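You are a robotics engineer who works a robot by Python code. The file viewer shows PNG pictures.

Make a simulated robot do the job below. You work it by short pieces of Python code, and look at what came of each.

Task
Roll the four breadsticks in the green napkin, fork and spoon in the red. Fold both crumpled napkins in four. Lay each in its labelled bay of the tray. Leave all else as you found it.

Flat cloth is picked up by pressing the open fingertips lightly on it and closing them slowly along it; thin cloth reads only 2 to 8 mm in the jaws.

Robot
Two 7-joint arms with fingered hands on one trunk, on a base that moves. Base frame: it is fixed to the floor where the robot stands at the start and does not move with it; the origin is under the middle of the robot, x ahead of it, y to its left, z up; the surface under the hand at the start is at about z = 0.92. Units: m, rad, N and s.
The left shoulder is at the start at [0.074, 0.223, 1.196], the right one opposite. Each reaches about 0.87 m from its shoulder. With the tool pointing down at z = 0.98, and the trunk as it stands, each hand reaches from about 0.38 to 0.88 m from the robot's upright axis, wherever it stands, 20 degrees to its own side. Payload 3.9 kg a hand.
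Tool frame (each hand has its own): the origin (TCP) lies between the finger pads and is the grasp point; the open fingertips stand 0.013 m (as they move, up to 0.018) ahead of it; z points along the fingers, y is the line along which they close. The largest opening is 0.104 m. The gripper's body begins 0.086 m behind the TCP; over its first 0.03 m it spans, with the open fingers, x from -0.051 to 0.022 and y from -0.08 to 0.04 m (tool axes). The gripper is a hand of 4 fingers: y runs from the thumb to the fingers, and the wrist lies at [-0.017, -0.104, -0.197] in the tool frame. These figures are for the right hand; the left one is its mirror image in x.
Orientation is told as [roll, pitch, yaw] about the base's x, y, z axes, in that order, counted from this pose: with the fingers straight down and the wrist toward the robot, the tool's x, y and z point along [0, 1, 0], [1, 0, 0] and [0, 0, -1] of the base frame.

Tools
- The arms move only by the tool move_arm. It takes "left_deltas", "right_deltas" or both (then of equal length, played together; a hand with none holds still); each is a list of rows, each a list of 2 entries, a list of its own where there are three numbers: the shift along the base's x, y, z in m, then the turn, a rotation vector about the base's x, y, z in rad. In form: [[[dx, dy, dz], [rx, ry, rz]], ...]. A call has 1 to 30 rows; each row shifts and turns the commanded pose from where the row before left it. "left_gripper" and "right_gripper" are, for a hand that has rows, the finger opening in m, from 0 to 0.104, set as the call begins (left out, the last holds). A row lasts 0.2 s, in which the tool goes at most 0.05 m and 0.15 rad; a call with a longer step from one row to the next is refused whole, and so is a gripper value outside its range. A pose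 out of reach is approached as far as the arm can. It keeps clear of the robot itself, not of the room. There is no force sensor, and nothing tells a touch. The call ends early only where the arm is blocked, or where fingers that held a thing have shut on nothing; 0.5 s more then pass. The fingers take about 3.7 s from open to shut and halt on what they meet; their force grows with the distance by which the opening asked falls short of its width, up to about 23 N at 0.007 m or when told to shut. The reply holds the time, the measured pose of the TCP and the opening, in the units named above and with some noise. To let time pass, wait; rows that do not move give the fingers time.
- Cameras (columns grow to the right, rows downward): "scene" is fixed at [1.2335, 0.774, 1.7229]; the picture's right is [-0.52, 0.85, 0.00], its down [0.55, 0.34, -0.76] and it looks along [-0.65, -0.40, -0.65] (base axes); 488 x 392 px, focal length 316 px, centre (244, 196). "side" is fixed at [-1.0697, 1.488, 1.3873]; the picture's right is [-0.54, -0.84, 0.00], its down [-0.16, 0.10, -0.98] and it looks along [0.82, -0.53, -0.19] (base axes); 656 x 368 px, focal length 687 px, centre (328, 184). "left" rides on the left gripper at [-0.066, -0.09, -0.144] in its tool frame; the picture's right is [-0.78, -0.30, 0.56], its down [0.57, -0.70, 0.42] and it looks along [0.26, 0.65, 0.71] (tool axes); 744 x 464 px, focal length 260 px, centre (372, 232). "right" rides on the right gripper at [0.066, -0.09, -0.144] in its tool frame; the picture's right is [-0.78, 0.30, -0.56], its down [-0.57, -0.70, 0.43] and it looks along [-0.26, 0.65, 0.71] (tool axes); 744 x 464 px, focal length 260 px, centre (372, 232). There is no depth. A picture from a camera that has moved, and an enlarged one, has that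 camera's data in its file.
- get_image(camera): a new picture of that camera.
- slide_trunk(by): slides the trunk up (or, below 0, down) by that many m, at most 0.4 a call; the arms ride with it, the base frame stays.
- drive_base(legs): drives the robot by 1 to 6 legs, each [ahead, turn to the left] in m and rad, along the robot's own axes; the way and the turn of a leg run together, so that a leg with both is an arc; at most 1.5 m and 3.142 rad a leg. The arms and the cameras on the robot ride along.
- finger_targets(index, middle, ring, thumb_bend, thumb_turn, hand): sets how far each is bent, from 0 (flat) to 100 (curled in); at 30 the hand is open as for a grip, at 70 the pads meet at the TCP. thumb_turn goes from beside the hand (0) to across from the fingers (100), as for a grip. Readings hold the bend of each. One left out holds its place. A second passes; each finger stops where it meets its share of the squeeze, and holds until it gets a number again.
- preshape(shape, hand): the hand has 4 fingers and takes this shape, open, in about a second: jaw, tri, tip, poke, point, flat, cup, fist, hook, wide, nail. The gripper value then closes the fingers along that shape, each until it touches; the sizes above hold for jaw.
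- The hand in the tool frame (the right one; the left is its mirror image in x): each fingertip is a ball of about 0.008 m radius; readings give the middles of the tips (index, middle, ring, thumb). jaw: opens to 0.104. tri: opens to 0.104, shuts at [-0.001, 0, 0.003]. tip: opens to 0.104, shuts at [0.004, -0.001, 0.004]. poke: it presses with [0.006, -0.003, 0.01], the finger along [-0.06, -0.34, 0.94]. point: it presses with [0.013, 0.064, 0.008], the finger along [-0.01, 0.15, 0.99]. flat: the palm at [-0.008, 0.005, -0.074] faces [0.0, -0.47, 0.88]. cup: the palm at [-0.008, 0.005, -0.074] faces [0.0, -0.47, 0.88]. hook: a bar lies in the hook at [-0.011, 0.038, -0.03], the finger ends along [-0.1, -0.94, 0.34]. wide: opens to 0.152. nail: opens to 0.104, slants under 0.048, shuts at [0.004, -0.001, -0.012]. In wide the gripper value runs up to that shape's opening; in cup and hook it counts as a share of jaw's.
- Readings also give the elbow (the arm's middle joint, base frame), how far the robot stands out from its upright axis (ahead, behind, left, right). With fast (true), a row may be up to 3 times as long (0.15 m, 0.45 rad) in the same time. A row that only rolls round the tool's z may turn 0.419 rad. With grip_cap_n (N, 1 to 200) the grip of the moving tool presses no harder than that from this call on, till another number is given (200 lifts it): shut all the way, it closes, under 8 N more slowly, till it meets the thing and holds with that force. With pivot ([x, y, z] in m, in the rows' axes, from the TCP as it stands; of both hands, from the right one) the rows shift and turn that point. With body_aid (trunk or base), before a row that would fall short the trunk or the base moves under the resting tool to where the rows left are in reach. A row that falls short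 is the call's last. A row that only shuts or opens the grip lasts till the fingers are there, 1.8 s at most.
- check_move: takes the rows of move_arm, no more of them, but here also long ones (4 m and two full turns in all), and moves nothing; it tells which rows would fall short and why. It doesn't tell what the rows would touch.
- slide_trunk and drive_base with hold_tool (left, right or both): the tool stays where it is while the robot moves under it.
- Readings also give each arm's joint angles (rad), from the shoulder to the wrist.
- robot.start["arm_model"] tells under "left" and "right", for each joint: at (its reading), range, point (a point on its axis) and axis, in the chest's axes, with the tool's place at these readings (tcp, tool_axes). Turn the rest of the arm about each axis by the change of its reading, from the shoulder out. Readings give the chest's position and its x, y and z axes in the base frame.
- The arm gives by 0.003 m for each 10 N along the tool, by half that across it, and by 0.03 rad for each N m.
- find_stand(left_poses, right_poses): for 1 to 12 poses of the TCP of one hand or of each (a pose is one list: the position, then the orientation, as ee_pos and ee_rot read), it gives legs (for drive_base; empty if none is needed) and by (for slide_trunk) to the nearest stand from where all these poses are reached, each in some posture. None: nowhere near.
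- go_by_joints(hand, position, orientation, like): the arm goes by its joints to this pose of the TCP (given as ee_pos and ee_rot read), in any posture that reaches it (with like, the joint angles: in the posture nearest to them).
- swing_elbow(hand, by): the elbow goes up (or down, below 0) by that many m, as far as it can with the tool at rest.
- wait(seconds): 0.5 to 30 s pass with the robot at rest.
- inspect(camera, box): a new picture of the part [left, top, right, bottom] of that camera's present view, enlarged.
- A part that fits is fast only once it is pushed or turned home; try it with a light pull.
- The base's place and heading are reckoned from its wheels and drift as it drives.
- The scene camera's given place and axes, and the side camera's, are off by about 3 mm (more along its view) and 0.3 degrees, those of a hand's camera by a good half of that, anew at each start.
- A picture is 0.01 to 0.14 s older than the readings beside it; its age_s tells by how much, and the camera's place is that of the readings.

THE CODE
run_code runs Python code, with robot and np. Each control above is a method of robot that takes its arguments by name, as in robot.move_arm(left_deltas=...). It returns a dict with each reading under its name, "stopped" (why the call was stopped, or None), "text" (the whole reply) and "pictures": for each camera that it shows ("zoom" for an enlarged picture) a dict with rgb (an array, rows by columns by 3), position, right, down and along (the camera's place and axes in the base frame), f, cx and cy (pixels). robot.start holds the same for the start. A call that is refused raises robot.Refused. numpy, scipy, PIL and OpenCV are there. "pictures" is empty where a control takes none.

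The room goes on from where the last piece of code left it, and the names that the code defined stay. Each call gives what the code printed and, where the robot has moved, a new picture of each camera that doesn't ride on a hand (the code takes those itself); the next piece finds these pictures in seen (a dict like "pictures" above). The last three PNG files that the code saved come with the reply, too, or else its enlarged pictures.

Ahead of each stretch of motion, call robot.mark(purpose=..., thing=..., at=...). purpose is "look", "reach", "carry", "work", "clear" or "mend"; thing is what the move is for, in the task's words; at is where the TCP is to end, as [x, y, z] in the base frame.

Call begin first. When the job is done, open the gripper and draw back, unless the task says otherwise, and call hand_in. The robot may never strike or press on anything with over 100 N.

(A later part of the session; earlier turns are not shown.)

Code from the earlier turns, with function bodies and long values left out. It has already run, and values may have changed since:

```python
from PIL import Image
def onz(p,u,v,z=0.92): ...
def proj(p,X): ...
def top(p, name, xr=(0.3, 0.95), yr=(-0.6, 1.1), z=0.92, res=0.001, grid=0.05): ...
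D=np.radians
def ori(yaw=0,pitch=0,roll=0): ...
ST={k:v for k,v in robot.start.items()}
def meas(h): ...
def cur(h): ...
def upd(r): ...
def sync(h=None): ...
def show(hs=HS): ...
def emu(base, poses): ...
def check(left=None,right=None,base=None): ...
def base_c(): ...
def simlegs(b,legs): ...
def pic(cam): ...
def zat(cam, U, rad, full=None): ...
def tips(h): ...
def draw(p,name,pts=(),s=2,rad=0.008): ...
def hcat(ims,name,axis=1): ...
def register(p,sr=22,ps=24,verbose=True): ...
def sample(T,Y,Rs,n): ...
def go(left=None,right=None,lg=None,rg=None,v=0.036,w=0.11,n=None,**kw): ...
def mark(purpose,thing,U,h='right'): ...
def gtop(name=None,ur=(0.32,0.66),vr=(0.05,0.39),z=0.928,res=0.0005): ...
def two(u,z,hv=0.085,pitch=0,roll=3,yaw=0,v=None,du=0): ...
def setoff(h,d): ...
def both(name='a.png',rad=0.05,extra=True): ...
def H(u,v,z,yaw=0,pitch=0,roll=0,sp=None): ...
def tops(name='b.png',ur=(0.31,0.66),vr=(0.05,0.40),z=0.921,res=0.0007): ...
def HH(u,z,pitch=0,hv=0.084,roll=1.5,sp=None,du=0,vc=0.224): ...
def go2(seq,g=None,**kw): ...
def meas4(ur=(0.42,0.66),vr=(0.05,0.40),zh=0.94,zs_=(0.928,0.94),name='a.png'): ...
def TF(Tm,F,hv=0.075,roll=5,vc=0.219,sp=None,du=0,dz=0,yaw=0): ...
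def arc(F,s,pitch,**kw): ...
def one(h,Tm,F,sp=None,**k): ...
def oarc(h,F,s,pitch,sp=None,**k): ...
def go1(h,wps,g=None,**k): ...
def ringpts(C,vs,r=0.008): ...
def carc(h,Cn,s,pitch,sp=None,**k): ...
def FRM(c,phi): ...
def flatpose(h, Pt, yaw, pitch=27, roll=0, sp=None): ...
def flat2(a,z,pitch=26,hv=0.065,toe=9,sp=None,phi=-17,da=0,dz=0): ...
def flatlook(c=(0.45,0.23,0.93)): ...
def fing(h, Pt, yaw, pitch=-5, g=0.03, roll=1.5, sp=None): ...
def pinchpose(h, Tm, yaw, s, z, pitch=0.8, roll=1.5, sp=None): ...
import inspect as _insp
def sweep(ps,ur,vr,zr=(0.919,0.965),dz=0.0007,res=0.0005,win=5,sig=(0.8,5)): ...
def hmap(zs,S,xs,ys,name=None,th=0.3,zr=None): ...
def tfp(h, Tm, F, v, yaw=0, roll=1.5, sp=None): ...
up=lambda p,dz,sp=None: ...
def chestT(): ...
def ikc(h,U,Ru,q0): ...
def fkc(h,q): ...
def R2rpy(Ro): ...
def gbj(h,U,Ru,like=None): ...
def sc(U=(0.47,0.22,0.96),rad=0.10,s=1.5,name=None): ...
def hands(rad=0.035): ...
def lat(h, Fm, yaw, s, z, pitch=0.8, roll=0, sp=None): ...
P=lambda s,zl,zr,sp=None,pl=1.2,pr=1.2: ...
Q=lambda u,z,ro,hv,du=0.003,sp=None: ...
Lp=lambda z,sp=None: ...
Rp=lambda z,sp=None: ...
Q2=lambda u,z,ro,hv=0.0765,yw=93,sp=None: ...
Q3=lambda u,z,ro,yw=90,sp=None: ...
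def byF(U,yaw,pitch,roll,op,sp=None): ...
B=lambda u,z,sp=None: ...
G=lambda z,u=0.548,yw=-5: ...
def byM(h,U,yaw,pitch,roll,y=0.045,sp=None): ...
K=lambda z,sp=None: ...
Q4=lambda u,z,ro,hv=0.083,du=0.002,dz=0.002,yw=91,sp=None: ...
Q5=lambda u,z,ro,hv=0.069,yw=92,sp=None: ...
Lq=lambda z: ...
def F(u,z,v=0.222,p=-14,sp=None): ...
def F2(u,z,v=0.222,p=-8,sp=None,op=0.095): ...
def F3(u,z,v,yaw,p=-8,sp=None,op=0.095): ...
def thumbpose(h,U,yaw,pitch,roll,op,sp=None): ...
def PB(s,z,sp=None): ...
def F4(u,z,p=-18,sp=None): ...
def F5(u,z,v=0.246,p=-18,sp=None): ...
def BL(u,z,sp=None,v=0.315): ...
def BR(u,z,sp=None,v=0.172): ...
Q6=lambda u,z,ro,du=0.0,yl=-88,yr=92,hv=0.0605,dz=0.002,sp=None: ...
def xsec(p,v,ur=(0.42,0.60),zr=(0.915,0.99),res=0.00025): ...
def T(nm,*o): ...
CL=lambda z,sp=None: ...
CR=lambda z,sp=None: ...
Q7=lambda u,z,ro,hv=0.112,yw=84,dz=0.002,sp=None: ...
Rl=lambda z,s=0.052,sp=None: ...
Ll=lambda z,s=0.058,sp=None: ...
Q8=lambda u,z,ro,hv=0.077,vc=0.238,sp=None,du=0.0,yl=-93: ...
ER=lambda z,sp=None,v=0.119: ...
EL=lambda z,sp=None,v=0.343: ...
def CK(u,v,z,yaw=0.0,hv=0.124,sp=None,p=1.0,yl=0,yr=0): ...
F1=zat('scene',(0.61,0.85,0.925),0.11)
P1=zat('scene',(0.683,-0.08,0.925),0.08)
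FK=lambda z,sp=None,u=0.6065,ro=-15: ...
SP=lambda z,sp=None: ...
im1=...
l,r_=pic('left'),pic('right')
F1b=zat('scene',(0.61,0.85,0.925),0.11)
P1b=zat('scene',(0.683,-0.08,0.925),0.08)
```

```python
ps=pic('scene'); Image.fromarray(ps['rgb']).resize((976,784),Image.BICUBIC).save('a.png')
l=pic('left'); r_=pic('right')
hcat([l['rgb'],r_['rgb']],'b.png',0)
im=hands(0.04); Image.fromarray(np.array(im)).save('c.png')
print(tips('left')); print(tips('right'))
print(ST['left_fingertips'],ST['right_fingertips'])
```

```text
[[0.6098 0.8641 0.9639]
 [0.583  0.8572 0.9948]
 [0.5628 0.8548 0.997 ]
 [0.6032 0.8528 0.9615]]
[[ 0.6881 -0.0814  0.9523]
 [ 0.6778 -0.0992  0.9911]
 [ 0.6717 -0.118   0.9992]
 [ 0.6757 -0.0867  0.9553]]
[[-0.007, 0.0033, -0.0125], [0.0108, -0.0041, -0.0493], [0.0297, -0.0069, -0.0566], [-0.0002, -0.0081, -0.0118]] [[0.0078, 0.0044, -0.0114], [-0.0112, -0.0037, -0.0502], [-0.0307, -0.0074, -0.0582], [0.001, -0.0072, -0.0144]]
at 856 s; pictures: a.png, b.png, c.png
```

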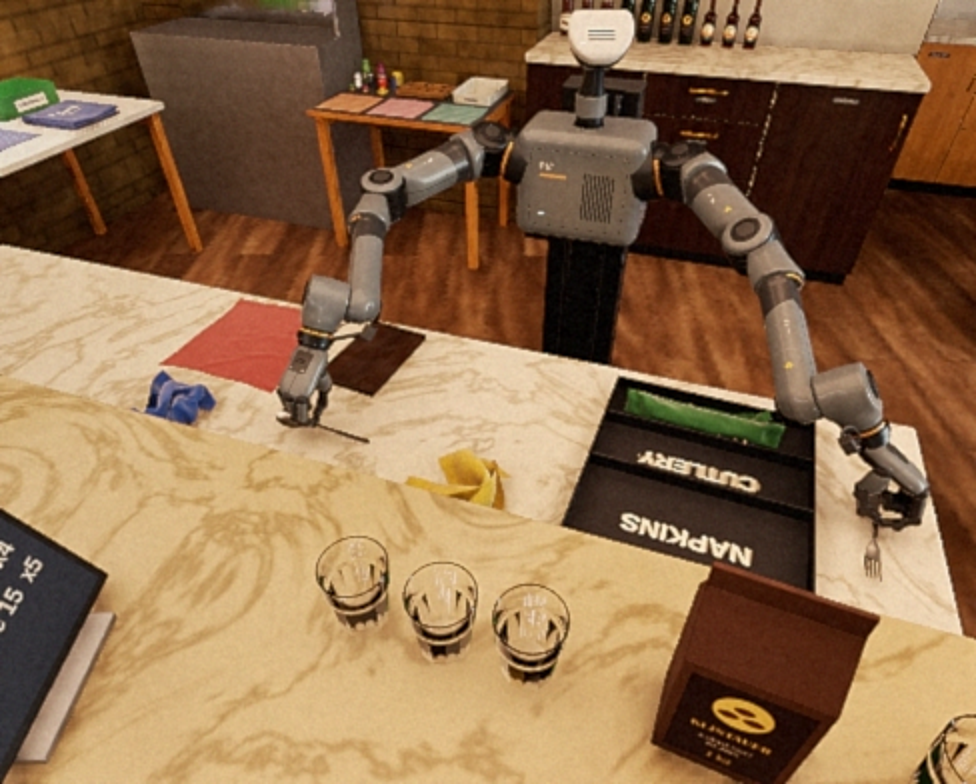

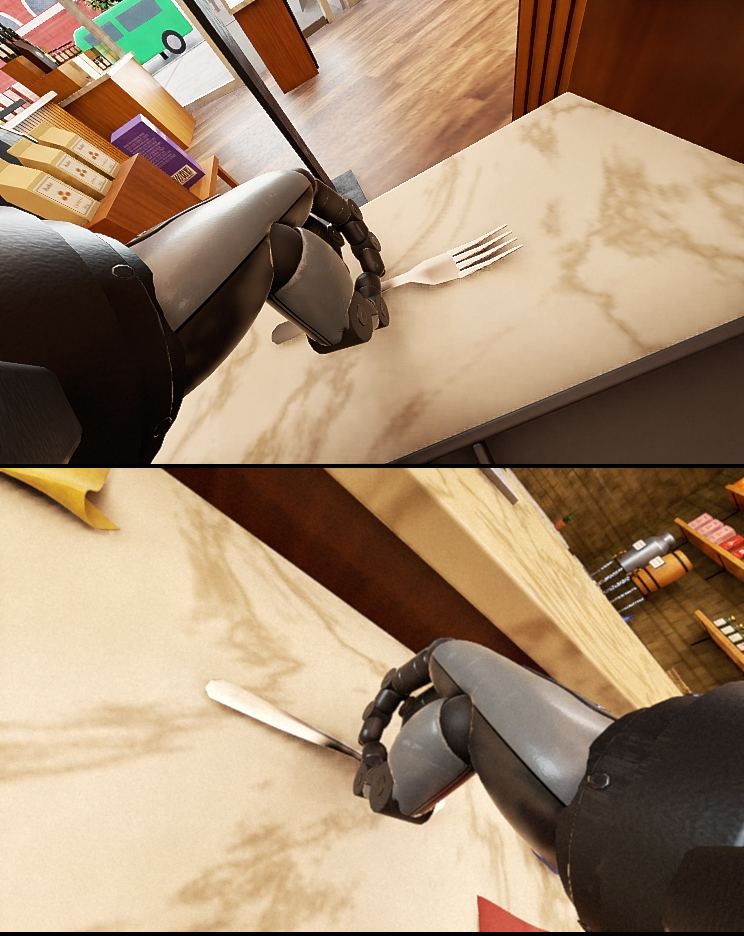

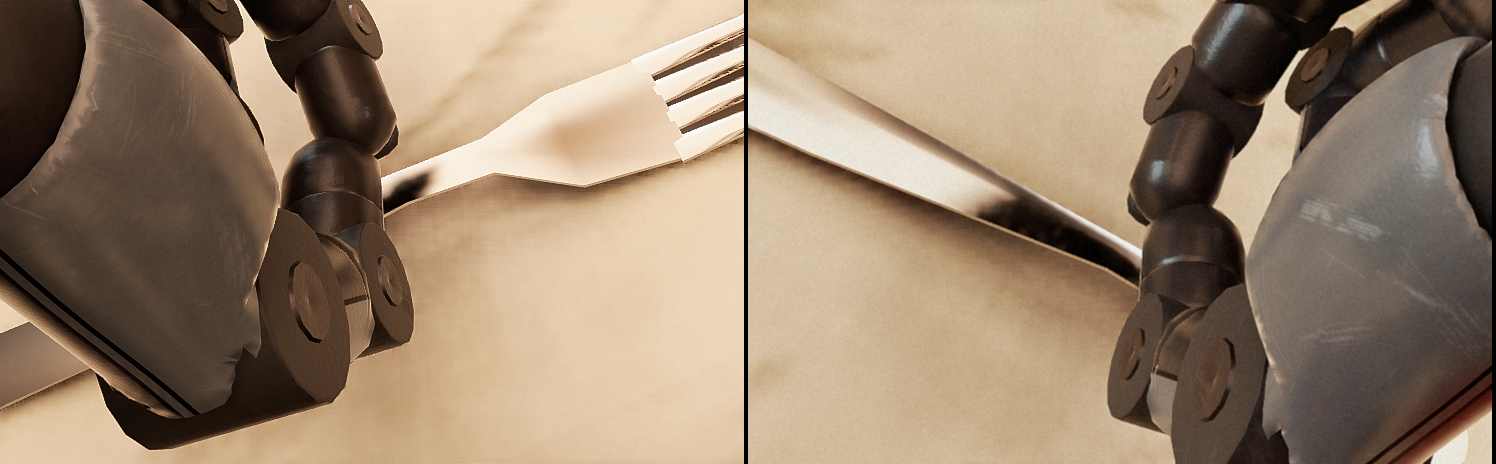

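```python
print({k:v for k,v in ST.items() if k not in('text',) and 'finger' not in k})
print(base_c())
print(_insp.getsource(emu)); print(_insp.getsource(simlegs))
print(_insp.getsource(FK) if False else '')
```

```text
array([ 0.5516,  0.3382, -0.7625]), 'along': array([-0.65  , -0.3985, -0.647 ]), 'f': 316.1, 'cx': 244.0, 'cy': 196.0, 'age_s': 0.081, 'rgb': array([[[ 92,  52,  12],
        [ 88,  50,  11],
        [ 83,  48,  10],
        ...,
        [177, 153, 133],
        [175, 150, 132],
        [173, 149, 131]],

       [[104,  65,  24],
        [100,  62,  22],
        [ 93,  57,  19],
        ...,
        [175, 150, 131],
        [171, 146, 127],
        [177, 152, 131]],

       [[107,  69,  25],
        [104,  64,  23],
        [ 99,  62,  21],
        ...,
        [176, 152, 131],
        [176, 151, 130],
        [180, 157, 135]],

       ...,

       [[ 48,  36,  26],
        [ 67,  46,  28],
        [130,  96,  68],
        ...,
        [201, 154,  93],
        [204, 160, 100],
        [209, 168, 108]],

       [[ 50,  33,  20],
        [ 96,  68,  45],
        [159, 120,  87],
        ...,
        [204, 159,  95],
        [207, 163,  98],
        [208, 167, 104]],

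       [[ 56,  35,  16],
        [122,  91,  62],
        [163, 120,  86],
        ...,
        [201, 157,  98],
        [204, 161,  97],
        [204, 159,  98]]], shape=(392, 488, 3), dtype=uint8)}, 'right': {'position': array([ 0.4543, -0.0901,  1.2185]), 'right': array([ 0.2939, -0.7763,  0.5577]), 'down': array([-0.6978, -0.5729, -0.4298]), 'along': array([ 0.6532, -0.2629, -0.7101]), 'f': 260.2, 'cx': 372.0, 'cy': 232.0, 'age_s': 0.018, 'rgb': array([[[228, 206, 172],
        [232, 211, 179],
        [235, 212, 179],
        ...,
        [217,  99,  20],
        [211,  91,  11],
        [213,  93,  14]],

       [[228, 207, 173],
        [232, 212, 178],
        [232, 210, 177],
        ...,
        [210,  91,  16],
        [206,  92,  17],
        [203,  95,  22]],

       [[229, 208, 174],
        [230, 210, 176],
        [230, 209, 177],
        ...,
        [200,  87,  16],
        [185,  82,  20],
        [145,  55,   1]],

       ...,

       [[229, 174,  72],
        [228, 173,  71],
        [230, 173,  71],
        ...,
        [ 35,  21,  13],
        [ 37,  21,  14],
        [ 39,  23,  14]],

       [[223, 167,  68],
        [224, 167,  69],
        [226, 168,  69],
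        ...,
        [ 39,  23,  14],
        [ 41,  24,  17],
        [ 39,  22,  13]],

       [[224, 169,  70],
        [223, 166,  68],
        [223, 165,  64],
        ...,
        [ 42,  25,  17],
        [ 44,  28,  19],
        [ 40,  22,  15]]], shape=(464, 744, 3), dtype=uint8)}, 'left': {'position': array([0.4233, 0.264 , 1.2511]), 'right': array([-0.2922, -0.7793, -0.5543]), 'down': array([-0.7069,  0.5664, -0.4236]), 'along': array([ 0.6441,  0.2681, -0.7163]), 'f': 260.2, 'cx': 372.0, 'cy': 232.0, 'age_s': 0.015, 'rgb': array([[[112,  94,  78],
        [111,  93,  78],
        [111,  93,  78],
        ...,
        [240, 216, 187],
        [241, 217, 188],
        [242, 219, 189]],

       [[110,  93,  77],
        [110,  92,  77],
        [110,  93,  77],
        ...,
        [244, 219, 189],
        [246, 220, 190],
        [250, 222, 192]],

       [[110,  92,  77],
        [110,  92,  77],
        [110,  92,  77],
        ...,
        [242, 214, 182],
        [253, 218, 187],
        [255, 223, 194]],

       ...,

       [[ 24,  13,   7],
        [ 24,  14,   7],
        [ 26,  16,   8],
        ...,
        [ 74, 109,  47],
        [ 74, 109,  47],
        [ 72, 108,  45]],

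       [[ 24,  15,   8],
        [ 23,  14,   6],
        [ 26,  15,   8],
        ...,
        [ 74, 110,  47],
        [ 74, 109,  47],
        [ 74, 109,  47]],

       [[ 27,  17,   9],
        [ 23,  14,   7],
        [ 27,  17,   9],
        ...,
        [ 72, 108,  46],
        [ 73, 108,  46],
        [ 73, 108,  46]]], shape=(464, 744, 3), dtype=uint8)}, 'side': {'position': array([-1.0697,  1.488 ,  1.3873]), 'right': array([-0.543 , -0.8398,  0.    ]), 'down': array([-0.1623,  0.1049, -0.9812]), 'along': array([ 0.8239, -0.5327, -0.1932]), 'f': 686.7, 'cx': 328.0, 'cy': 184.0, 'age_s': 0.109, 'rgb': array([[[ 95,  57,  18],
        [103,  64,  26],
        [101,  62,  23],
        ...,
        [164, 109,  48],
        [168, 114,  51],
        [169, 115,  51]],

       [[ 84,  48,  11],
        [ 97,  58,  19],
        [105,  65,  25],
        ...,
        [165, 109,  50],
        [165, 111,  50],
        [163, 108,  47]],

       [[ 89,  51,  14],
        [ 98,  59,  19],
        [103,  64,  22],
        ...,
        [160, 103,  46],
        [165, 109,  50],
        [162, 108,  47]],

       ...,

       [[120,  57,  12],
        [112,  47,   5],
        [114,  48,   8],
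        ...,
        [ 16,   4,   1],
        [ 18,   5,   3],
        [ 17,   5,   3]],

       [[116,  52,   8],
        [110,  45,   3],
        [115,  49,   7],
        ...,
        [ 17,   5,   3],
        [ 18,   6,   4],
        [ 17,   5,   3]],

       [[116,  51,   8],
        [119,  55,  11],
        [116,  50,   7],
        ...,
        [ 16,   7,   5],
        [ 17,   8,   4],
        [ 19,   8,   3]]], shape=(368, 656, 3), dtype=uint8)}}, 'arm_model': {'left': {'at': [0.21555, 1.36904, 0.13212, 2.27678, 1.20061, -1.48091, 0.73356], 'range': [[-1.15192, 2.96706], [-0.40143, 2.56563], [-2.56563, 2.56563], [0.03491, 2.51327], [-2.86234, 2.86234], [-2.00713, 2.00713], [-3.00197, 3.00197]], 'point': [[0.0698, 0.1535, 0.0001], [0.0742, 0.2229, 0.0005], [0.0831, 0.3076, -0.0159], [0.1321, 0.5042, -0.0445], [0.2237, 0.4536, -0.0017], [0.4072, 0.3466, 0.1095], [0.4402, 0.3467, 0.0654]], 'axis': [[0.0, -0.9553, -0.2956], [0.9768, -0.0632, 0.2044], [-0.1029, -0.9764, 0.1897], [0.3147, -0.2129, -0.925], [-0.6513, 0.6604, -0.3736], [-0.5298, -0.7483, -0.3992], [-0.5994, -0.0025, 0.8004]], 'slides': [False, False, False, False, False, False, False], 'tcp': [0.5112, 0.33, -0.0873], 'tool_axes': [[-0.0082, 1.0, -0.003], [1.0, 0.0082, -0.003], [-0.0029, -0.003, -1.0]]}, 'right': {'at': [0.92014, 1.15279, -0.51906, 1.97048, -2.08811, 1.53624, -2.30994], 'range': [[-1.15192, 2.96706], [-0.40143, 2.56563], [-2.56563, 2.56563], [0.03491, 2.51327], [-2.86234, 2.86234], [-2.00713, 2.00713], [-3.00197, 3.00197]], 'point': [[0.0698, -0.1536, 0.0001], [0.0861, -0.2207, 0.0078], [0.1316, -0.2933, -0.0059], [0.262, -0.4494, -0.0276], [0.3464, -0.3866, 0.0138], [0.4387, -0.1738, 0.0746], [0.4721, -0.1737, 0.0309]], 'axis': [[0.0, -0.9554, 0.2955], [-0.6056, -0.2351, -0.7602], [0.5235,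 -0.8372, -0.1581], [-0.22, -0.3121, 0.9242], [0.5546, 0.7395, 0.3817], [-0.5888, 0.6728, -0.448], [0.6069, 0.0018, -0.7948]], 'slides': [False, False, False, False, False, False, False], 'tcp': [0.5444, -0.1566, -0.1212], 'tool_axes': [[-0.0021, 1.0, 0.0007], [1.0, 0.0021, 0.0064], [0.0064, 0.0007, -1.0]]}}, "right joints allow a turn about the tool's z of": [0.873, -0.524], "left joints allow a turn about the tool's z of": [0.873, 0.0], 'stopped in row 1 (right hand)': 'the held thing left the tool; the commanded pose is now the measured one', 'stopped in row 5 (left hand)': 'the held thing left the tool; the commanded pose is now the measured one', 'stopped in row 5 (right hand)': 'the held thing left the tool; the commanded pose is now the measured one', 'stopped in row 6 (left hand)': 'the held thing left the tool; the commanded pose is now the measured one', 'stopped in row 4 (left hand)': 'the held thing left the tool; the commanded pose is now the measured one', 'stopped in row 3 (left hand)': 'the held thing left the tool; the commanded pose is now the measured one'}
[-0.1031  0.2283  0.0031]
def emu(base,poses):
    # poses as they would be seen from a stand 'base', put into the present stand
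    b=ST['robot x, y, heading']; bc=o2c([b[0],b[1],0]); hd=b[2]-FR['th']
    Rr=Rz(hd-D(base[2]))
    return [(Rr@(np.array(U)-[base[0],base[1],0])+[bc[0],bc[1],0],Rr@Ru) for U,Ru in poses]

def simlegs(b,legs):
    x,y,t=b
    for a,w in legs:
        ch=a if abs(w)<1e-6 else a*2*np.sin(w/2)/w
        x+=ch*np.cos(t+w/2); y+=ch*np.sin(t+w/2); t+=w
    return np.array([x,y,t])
at 856 s; pictures: none, as the robot has not moved
```

```python
print([k for k in ST.keys()])
for k in ST:
    if 'stand' in k or 'out' in k or 'trunk' in k or 'chest' in k: print(k,ST[k])
for b in [(-0.103,0.228,0),(-0.06,0.228,0),(-0.103,0.228,-20),(-0.103,0.228,-30),(-0.07,0.228,-15)]:
    print(b)
    try: check(left=[H(0.611,0.862,0.925,99,0,0)],base=b)
    except Exception as e: print(e)
```

```text
['stopped', 'text', 't', 'left_ee_pos', 'left_ee_rot', 'left_grip_width', 'left_shape', 'left_bend', 'left_fingertips', 'left_joint angles', 'left_elbow', 'right_ee_pos', 'right_ee_rot', 'right_grip_width', 'right_shape', 'right_bend', 'right_fingertips', 'right_joint angles', 'right_elbow', 'trunk travel left (down, up)', 'robot x, y, heading', 'stands out', 'chest position', 'chest axes', 'pictures', 'arm_model', "right joints allow a turn about the tool's z of", "left joints allow a turn about the tool's z of", 'stopped in row 1 (right hand)', 'stopped in row 5 (left hand)', 'stopped in row 5 (right hand)', 'stopped in row 6 (left hand)', 'stopped in row 4 (left hand)', 'stopped in row 3 (left hand)']
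trunk travel left (down, up) [-0.647, 0.293]
stands out [0.84, 0.24, 0.67, 0.43]
chest position [-0.1518, 0.2009, 1.194]
chest axes [[0.975, 0.2223, -0.0002], [-0.2223, 0.975, -0.0001], [0.0002, 0.0002, 1.0]]
right joints allow a turn about the tool's z of [0.873, -0.524]
left joints allow a turn about the tool's z of [0.873, 0.0]
(-0.103, 0.228, 0)
left hand would fall short: row 1 (row 1: the arm is stretched; short by 0.025 m and 0.314 rad; no clear posture reaches the last pose from here; it does with the base 0.2 m ahead and 0.0 to the left; with body_aid the robot looks for a place from which the rows are in reach)
left fingertips at the last pose, as now bent (base frame): [[0.412, 0.987, 0.939], [0.398, 0.974, 0.976], [0.381, 0.964, 0.984], [0.41, 0.974, 0.94]]
(-0.06, 0.228, 0)
left hand would fall short: row 1 (row 1: the arm is stretched; short by 0.041 m and 0.279 rad; no clear posture reaches the last pose from here; it does with the base 0.1 m ahead and 0.0 to the left; it does with the tool turned by [0.192, -0.489, 0.0] rad about the base axes; with body_aid the robot looks for a place from which the rows are in reach)
left fingertips at the last pose, as now bent (base frame): [[0.37, 0.978, 0.939], [0.356, 0.964, 0.976], [0.34, 0.955, 0.984], [0.368, 0.965, 0.94]]
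(-0.103, 0.228, -20)
left hand would fall short: row 1 (row 1: the arm is stretched; short by 0.101 m and 0.192 rad; no clear posture reaches the last pose from here; it does with the base 0.2 m ahead and 0.0 to the left; it does with the tool turned by [0.349, -0.384, 0.0] rad about the base axes; with body_aid the robot looks for a place from which the rows are in reach)
left fingertips at the last pose, as now bent (base frame): [[0.111, 1.132, 0.939], [0.102, 1.114, 0.976], [0.09, 1.1, 0.984], [0.113, 1.119, 0.94]]
(-0.103, 0.228, -30)
left hand would fall short: row 1 (row 1: the arm is stretched; short by 0.048 m and 0.07 rad; no clear posture reaches the last pose from here; it does with the base 0.3 m ahead and 0.0 to the left; it does with the tool turned by [0.524, 0.07, 0.0] rad about the base axes; with body_aid the robot looks for a place from which the rows are in reach)
left fingertips at the last pose, as now bent (base frame): [[-0.054, 1.163, 0.939], [-0.06, 1.144, 0.976], [-0.069, 1.127, 0.984], [-0.05, 1.15, 0.94]]
(-0.07, 0.228, -15)
every row is in reach
left fingertips at the last pose, as now bent (base frame): [[0.161, 1.09, 0.939], [0.151, 1.074, 0.976], [0.138, 1.06, 0.984], [0.162, 1.077, 0.94]]
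at 856 s; pictures: scene, side
```

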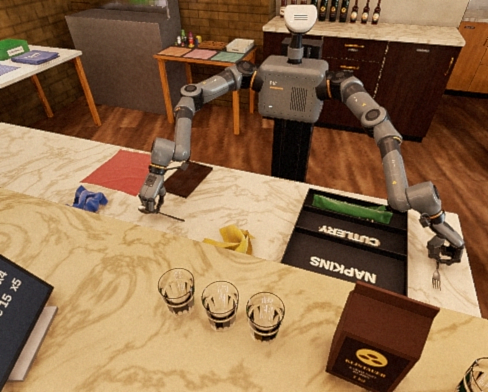

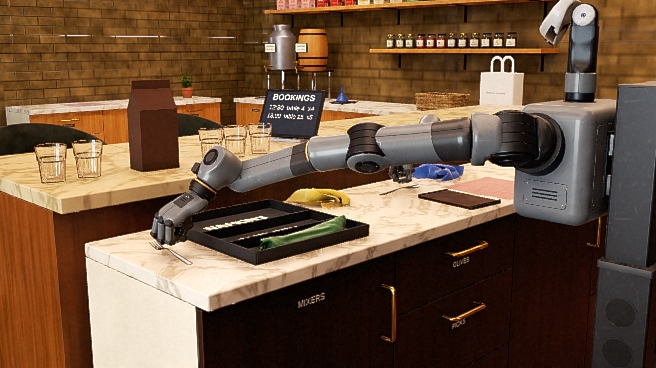

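```python
SP2=lambda z,sp=None: H(0.6815,-0.0845,z,-16,0,0,sp)
mark('mend','spoon',(0.6815,-0.0845,0.919),'right')
go1('right',[SP2(0.935),SP2(0.9205,0.008)],0.024,n=6,grip_cap_n=12)
print(np.round(ST['right_fingertips'],4)); print(np.round(tips('right'),4))
r_=pic('right'); z=zat('right',meas('right')[0]+[0,0.005,0.005],0.035,r_); draw(z,'a.png',[],1.5)
```

```text
right t=857.7 [ 0.6816 -0.0844  0.9211] [-15.9  -0.    0.2] err [0.1 0.1 0.6] w 0.0251 bend [71.0, 93.0, 95.0, 50.0, 100.0] q [ 1.23  0.84 -1.31  1.04  1.03 -0.9   0.94] elb [ 0.23 -0.13  1.17]
[[ 0.0092  0.019  -0.0125]
 [-0.0115 -0.0027 -0.0465]
 [-0.03   -0.0072 -0.054 ]
 [ 0.0001 -0.0205 -0.0131]]
[[ 0.7024 -0.0808  0.9336]
 [ 0.6758 -0.0949  0.9676]
 [ 0.6664 -0.1115  0.975 ]
 [ 0.6619 -0.0788  0.9342]]
at 858 s; pictures: scene, side, a.png
```

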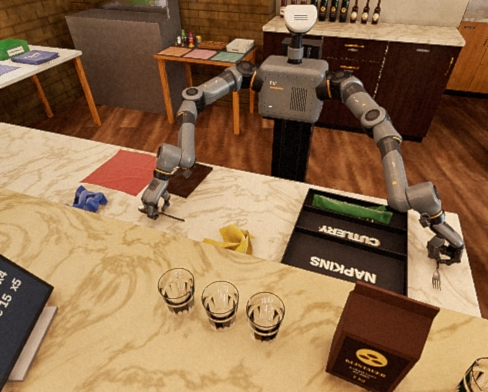

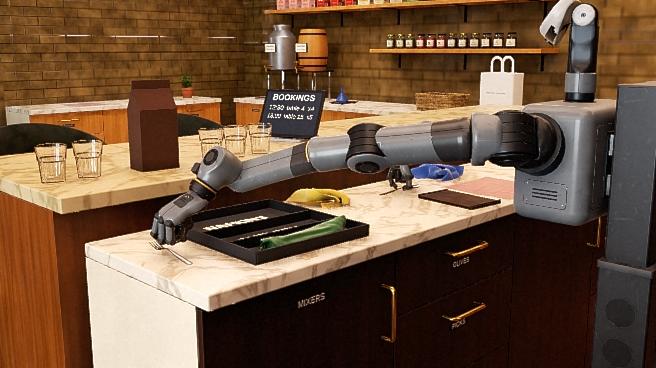

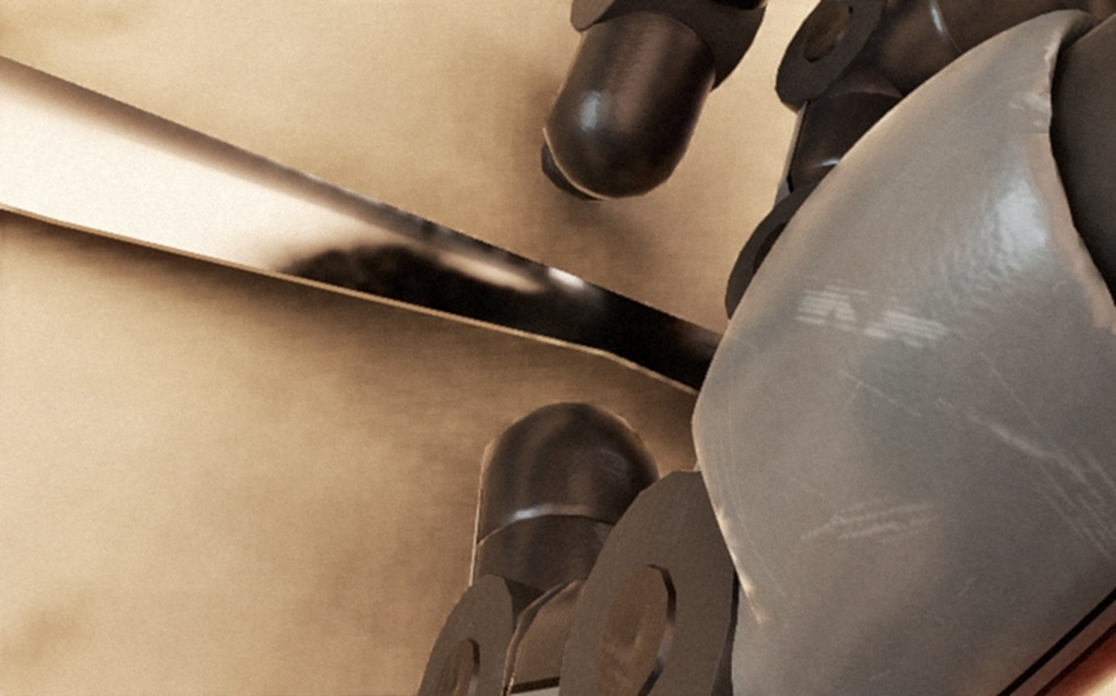

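```python
tp=tips('right')
print(proj(z,tp[0])*1.5,proj(z,tp[3])*1.5)
for zz in (0.924,0.928,0.932):
    print(zz,[np.round(onz(z,x/1.5,y/1.5,zz),4) for x,y in [(600,285),(600,350),(0,58),(0,208),(300,175),(300,277)]])
sync(); show(['right'])
```

```text
[625.5409 142.4439] [582.5058 521.2871]
0.924 [array([ 0.6908, -0.085 ,  0.924 ]), array([ 0.6836, -0.0856,  0.924 ]), array([ 0.6925, -0.0196,  0.924 ]), array([ 0.6786, -0.0233,  0.924 ]), array([ 0.6913, -0.0498,  0.924 ]), array([ 0.6811, -0.0517,  0.924 ])]
0.928 [array([ 0.6886, -0.0825,  0.928 ]), array([ 0.6817, -0.0831,  0.928 ]), array([ 0.6903, -0.019 ,  0.928 ]), array([ 0.6768, -0.0226,  0.928 ]), array([ 0.6892, -0.0483,  0.928 ]), array([ 0.6792, -0.0501,  0.928 ])]
0.932 [array([ 0.6865, -0.08  ,  0.932 ]), array([ 0.6797, -0.0806,  0.932 ]), array([ 0.6881, -0.0183,  0.932 ]), array([ 0.675 , -0.0218,  0.932 ]), array([ 0.687 , -0.0468,  0.932 ]), array([ 0.6773, -0.0485,  0.932 ])]
right t=857.7 [ 0.6816 -0.0844  0.9211] [-15.9  -0.    0.2] err [0. 0. 0.] w 0.0251 bend [71.0, 93.0, 95.0, 50.0, 100.0] q [ 1.23  0.84 -1.31  1.04  1.03 -0.9   0.94] elb [ 0.23 -0.13  1.17]
at 858 s; pictures: none, as the robot has not moved
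```

```python
SP2=lambda z,sp=None: H(0.6832,-0.0845,z,-16,0,0,sp)
mark('reach','spoon',(0.6832,-0.0845,0.918),'right')
go1('right',[SP2(0.9182)],None,n=2)
r=upd(robot.move_arm(right_deltas=[[[0,0,0],[0,0,0]]],right_gripper=0.0,grip_cap_n=12)); show(['right'])
print(np.round(ST['right_fingertips'],4))
r_=pic('right'); z=zat('right',meas('right')[0]+[0,0.005,0.005],0.035,r_); draw(z,'a.png',[],1.5)
```

```text
right t=858.8 [ 0.6834 -0.0848  0.918 ] [-16.3   0.1  -0.1] err [ 0.2 -0.3 -0.2] w 0.0251 bend [71.0, 93.0, 95.0, 50.0, 100.0] q [ 1.23  0.83 -1.32  1.02  1.03 -0.9   0.94] elb [ 0.24 -0.13  1.16]
right t=859.9 [ 0.6832 -0.0839  0.9198] [-16.1   0.2   0. ] err [-0.   0.6  1.6] w 0.0181 bend [74.0, 96.0, 98.0, 50.0, 100.0] q [ 1.23  0.83 -1.32  1.02  1.03 -0.9   0.94] elb [ 0.24 -0.13  1.17]
[[ 0.0083  0.0144 -0.0125]
 [-0.0108 -0.003  -0.0501]
 [-0.0297 -0.0063 -0.0573]
 [ 0.001  -0.0166 -0.0138]]
at 860 s; pictures: scene, side, a.png
```

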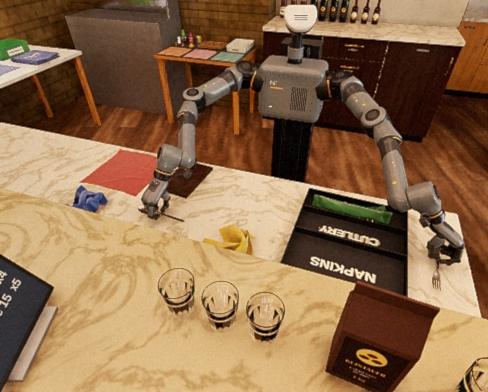

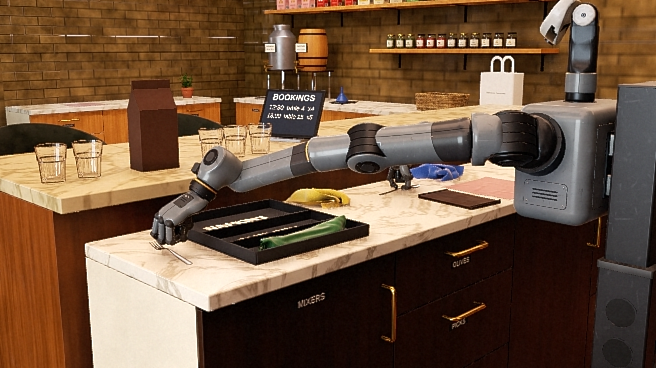

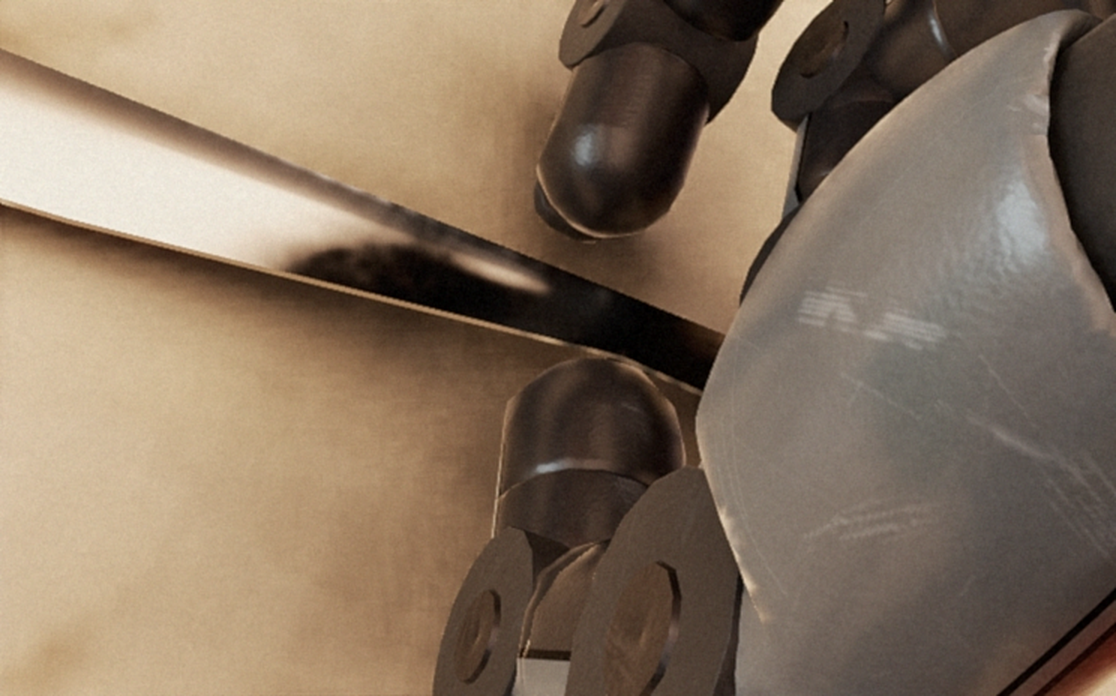

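```python
z0=z
mark('work','spoon',(0.6832,-0.0845,0.9207),'right')
go1('right',[SP2(0.9207)],None,n=3)
print(np.round(ST['right_fingertips'],4))
r_=pic('right'); z=zat('right',meas('right')[0]+[0,0.005,0.005],0.035,r_); draw(z,'a.png',[],1.5)
```

```text
right t=861.0 [ 0.6834 -0.0841  0.9221] [-16.1   0.1   0. ] err [0.2 0.4 1.4] w 0.012 bend [74.0, 96.0, 98.0, 50.0, 100.0] q [ 1.23  0.83 -1.31  1.02  1.03 -0.9   0.94] elb [ 0.24 -0.13  1.17]
[[ 0.0088  0.0108 -0.0114]
 [-0.0104 -0.0026 -0.0505]
 [-0.0302 -0.0052 -0.059 ]
 [ 0.0012 -0.014  -0.0139]]
at 861 s; pictures: scene, side, a.png
```

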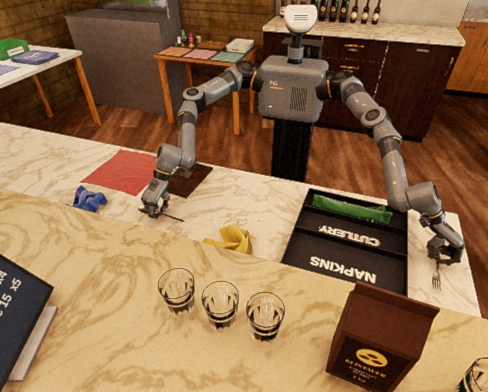

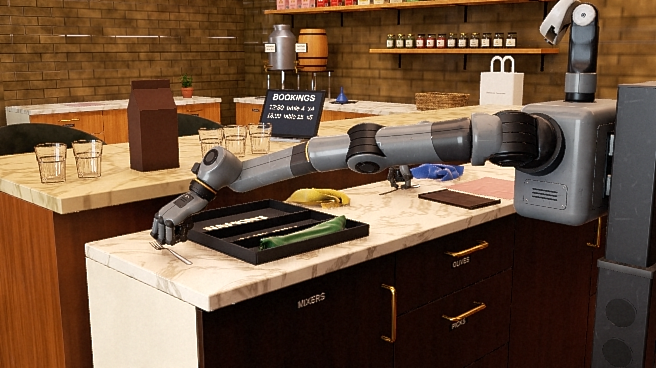

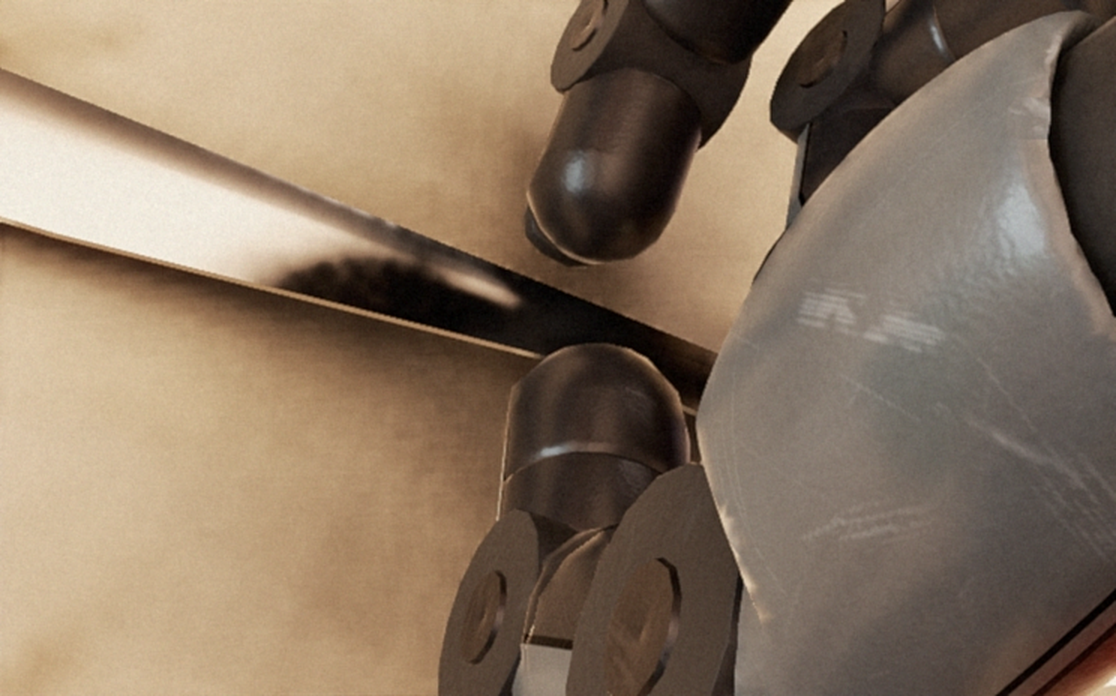

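```python
SP2=lambda z,sp=None: H(0.6836,-0.0845,z,-16,0,0,sp)
mark('mend','spoon',(0.6836,-0.0845,0.914),'right')
r=upd(robot.move_arm(right_deltas=[[[0,0,0],[0,0,0]]],right_gripper=0.031)); show(['right'])
go1('right',[SP2(0.9145)],None,n=3)
print(np.round(ST['right_fingertips'],4))
r_=pic('right'); z=zat('right',meas('right')[0]+[0,0.005,0.005],0.035,r_); draw(z,'a.png',[],1.5)
```

```text
right t=862.4 [ 0.6829 -0.0841  0.9204] [-16.3   0.1   0. ] err [-0.3  0.4 -0.3] w 0.0312 bend [70.0, 93.0, 95.0, 50.0, 100.0] q [ 1.23  0.83 -1.31  1.03  1.03 -0.9   0.95] elb [ 0.23 -0.13  1.17]
right t=863.2 [ 0.6834 -0.0846  0.9152] [-16.3   0.1   0. ] err [-0.2 -0.1  0.7] w 0.0312 bend [70.0, 93.0, 95.0, 50.0, 100.0] q [ 1.22  0.82 -1.31  1.01  1.03 -0.9   0.94] elb [ 0.24 -0.13  1.16]
[[ 0.0098  0.0221 -0.0124]
 [-0.0108 -0.0027 -0.0463]
 [-0.0302 -0.0071 -0.0537]
 [ 0.     -0.0236 -0.0133]]
at 863 s; pictures: scene, side, a.png
```

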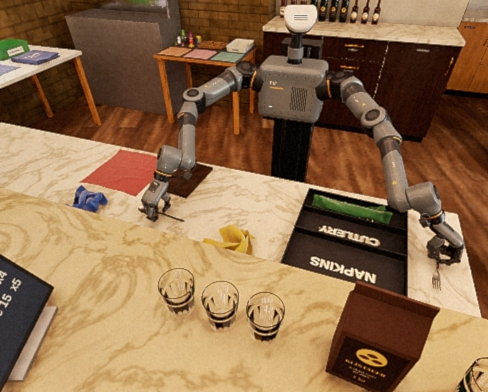

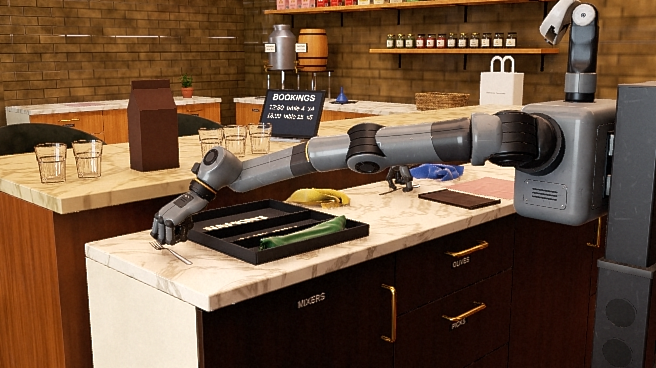

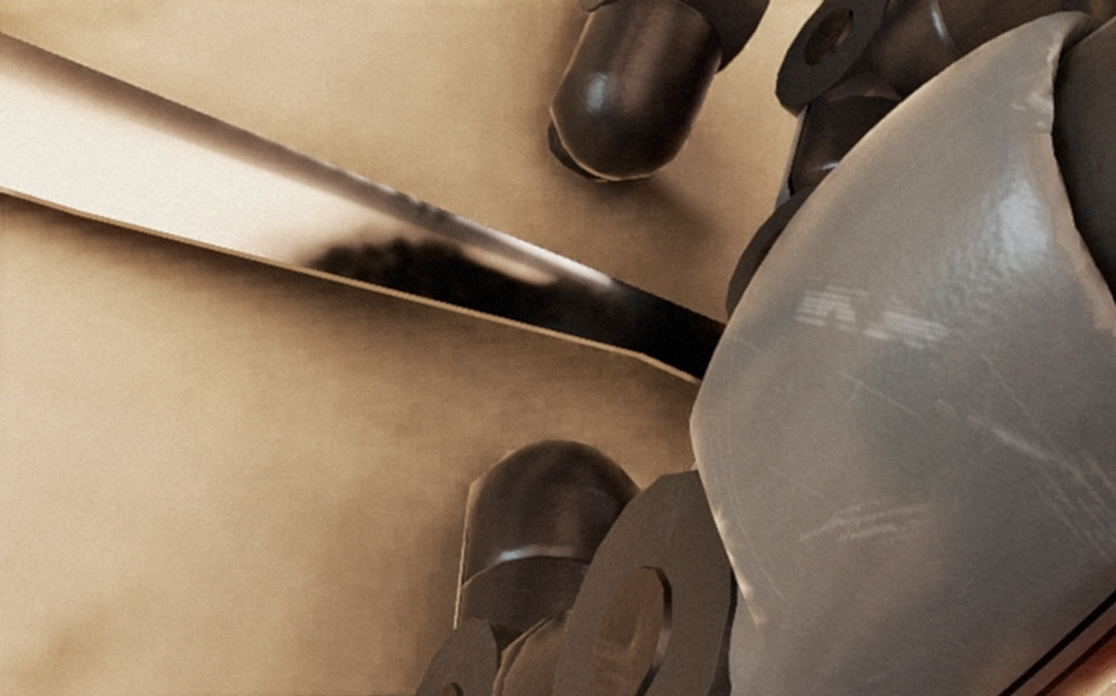

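```python
go1('right',[SP2(0.9125)],None,n=2)
print(np.round(ST['right_fingertips'],4))
r_=pic('right'); z=zat('right',meas('right')[0]+[0,0.005,0.005],0.035,r_); draw(z,'a.png',[],1.5)
```

```text
right t=863.7 [ 0.6832 -0.0846  0.915 ] [-16.3   0.1   0. ] err [-0.4 -0.1  2.5] w 0.0314 bend [70.0, 93.0, 95.0, 50.0, 100.0] q [ 1.22  0.82 -1.31  1.01  1.02 -0.89  0.94] elb [ 0.24 -0.13  1.16]
[[ 0.0098  0.0221 -0.0124]
 [-0.0108 -0.0027 -0.0463]
 [-0.0302 -0.0071 -0.0537]
 [ 0.     -0.0236 -0.0133]]
at 864 s; pictures: scene, side, a.png
```

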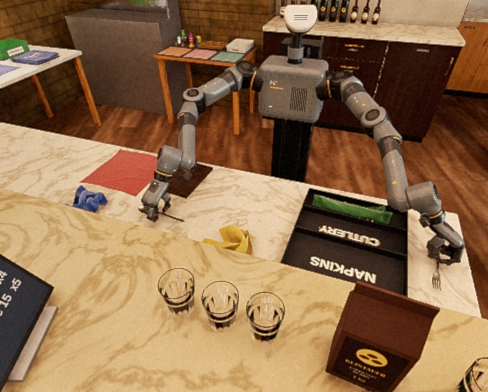

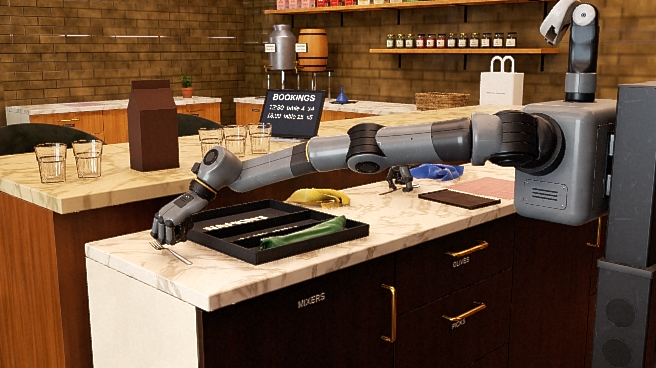

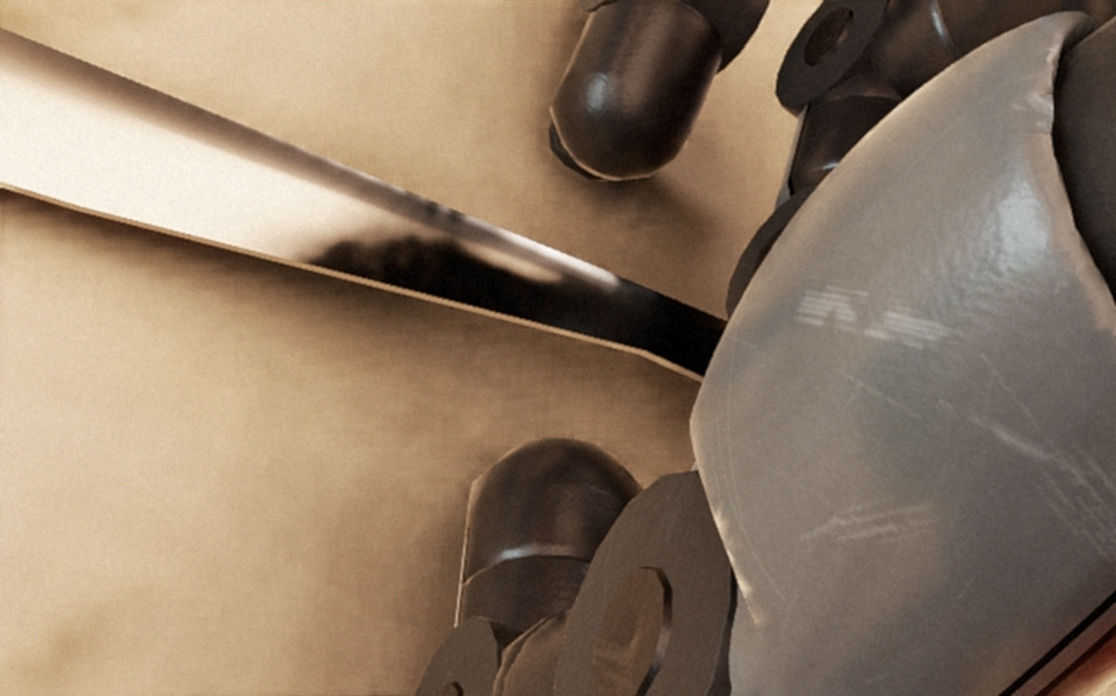

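```python
mark('reach','spoon',(0.6836,-0.0845,0.914),'right')
go1('right',[SP2(0.9138)],0.0,n=6,grip_cap_n=10)
print(np.round(ST['right_fingertips'],4))
r_=pic('right'); z=zat('right',meas('right')[0]+[0,0.005,0.005],0.035,r_); draw(z,'a.png',[],1.5)
```

```text
right t=866.0 [ 0.6835 -0.0845  0.9148] [-16.3   0.1   0. ] err [-0.1  0.   1. ] w 0.0249 bend [72.0, 100.0, 100.0, 50.0, 100.0] q [ 1.22  0.82 -1.31  1.01  1.02 -0.89  0.94] elb [ 0.24 -0.13  1.16]
[[ 0.009   0.0186 -0.0114]
 [-0.0108 -0.0024 -0.0578]
 [-0.03   -0.0047 -0.0643]
 [-0.0006 -0.0209 -0.0127]]
at 866 s; pictures: scene, side, a.png
```

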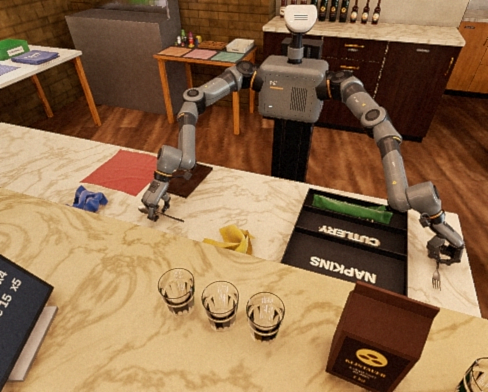

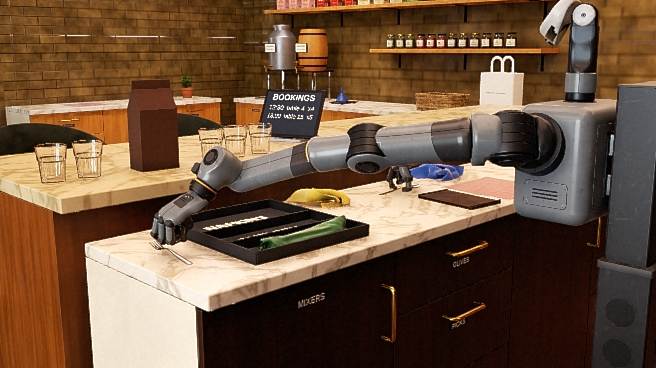

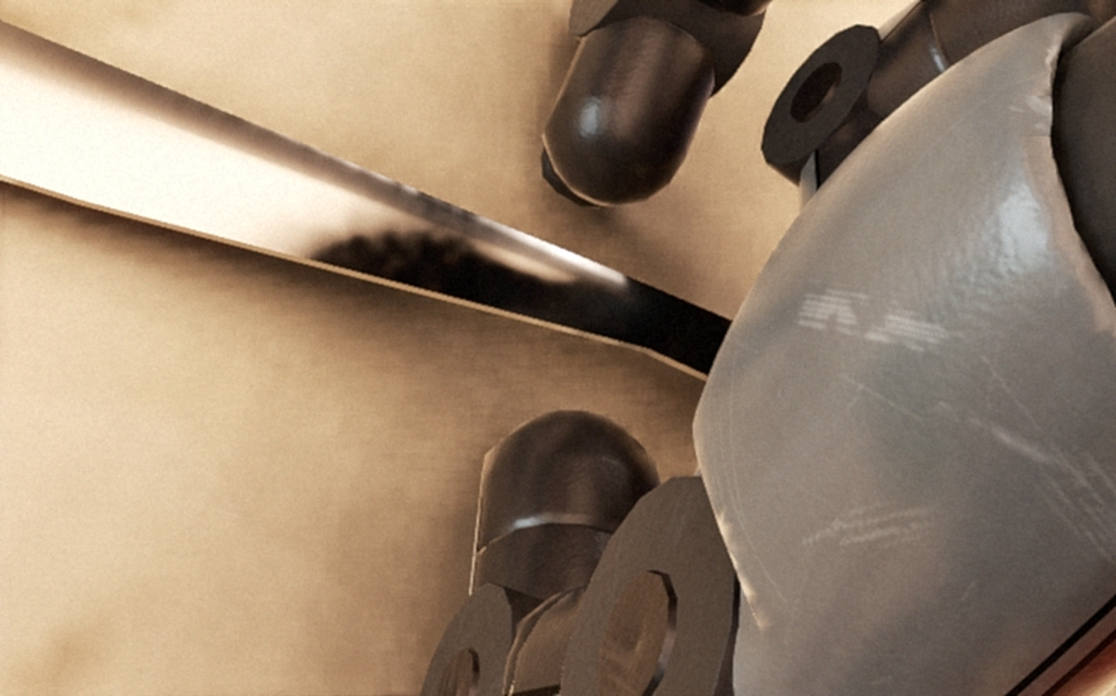

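```python
mark('carry','spoon',(0.6836,-0.0845,0.935),'right')
go1('right',[SP2(0.935)],None,n=5)
print(np.round(ST['right_fingertips'],4))
r_=pic('right'); z=zat('right',meas('right')[0]+[0,0.005,0.005],0.07,r_); draw(z,'a.png',[],1.5)
```

```text
right t=867.3 [ 0.6837 -0.0844  0.9349] [-16.3   0.1   0. ] err [ 0.1  0.1 -0.1] w 0.0241 bend [72.0, 100.0, 100.0, 50.0, 100.0] q [ 1.24  0.85 -1.3   1.04  1.03 -0.93  0.93] elb [ 0.24 -0.13  1.17]
[[ 0.009   0.0186 -0.0114]
 [-0.0108 -0.0024 -0.0578]
 [-0.03   -0.0047 -0.0643]
 [-0.0006 -0.0209 -0.0127]]
at 867 s; pictures: scene, side, a.png
```

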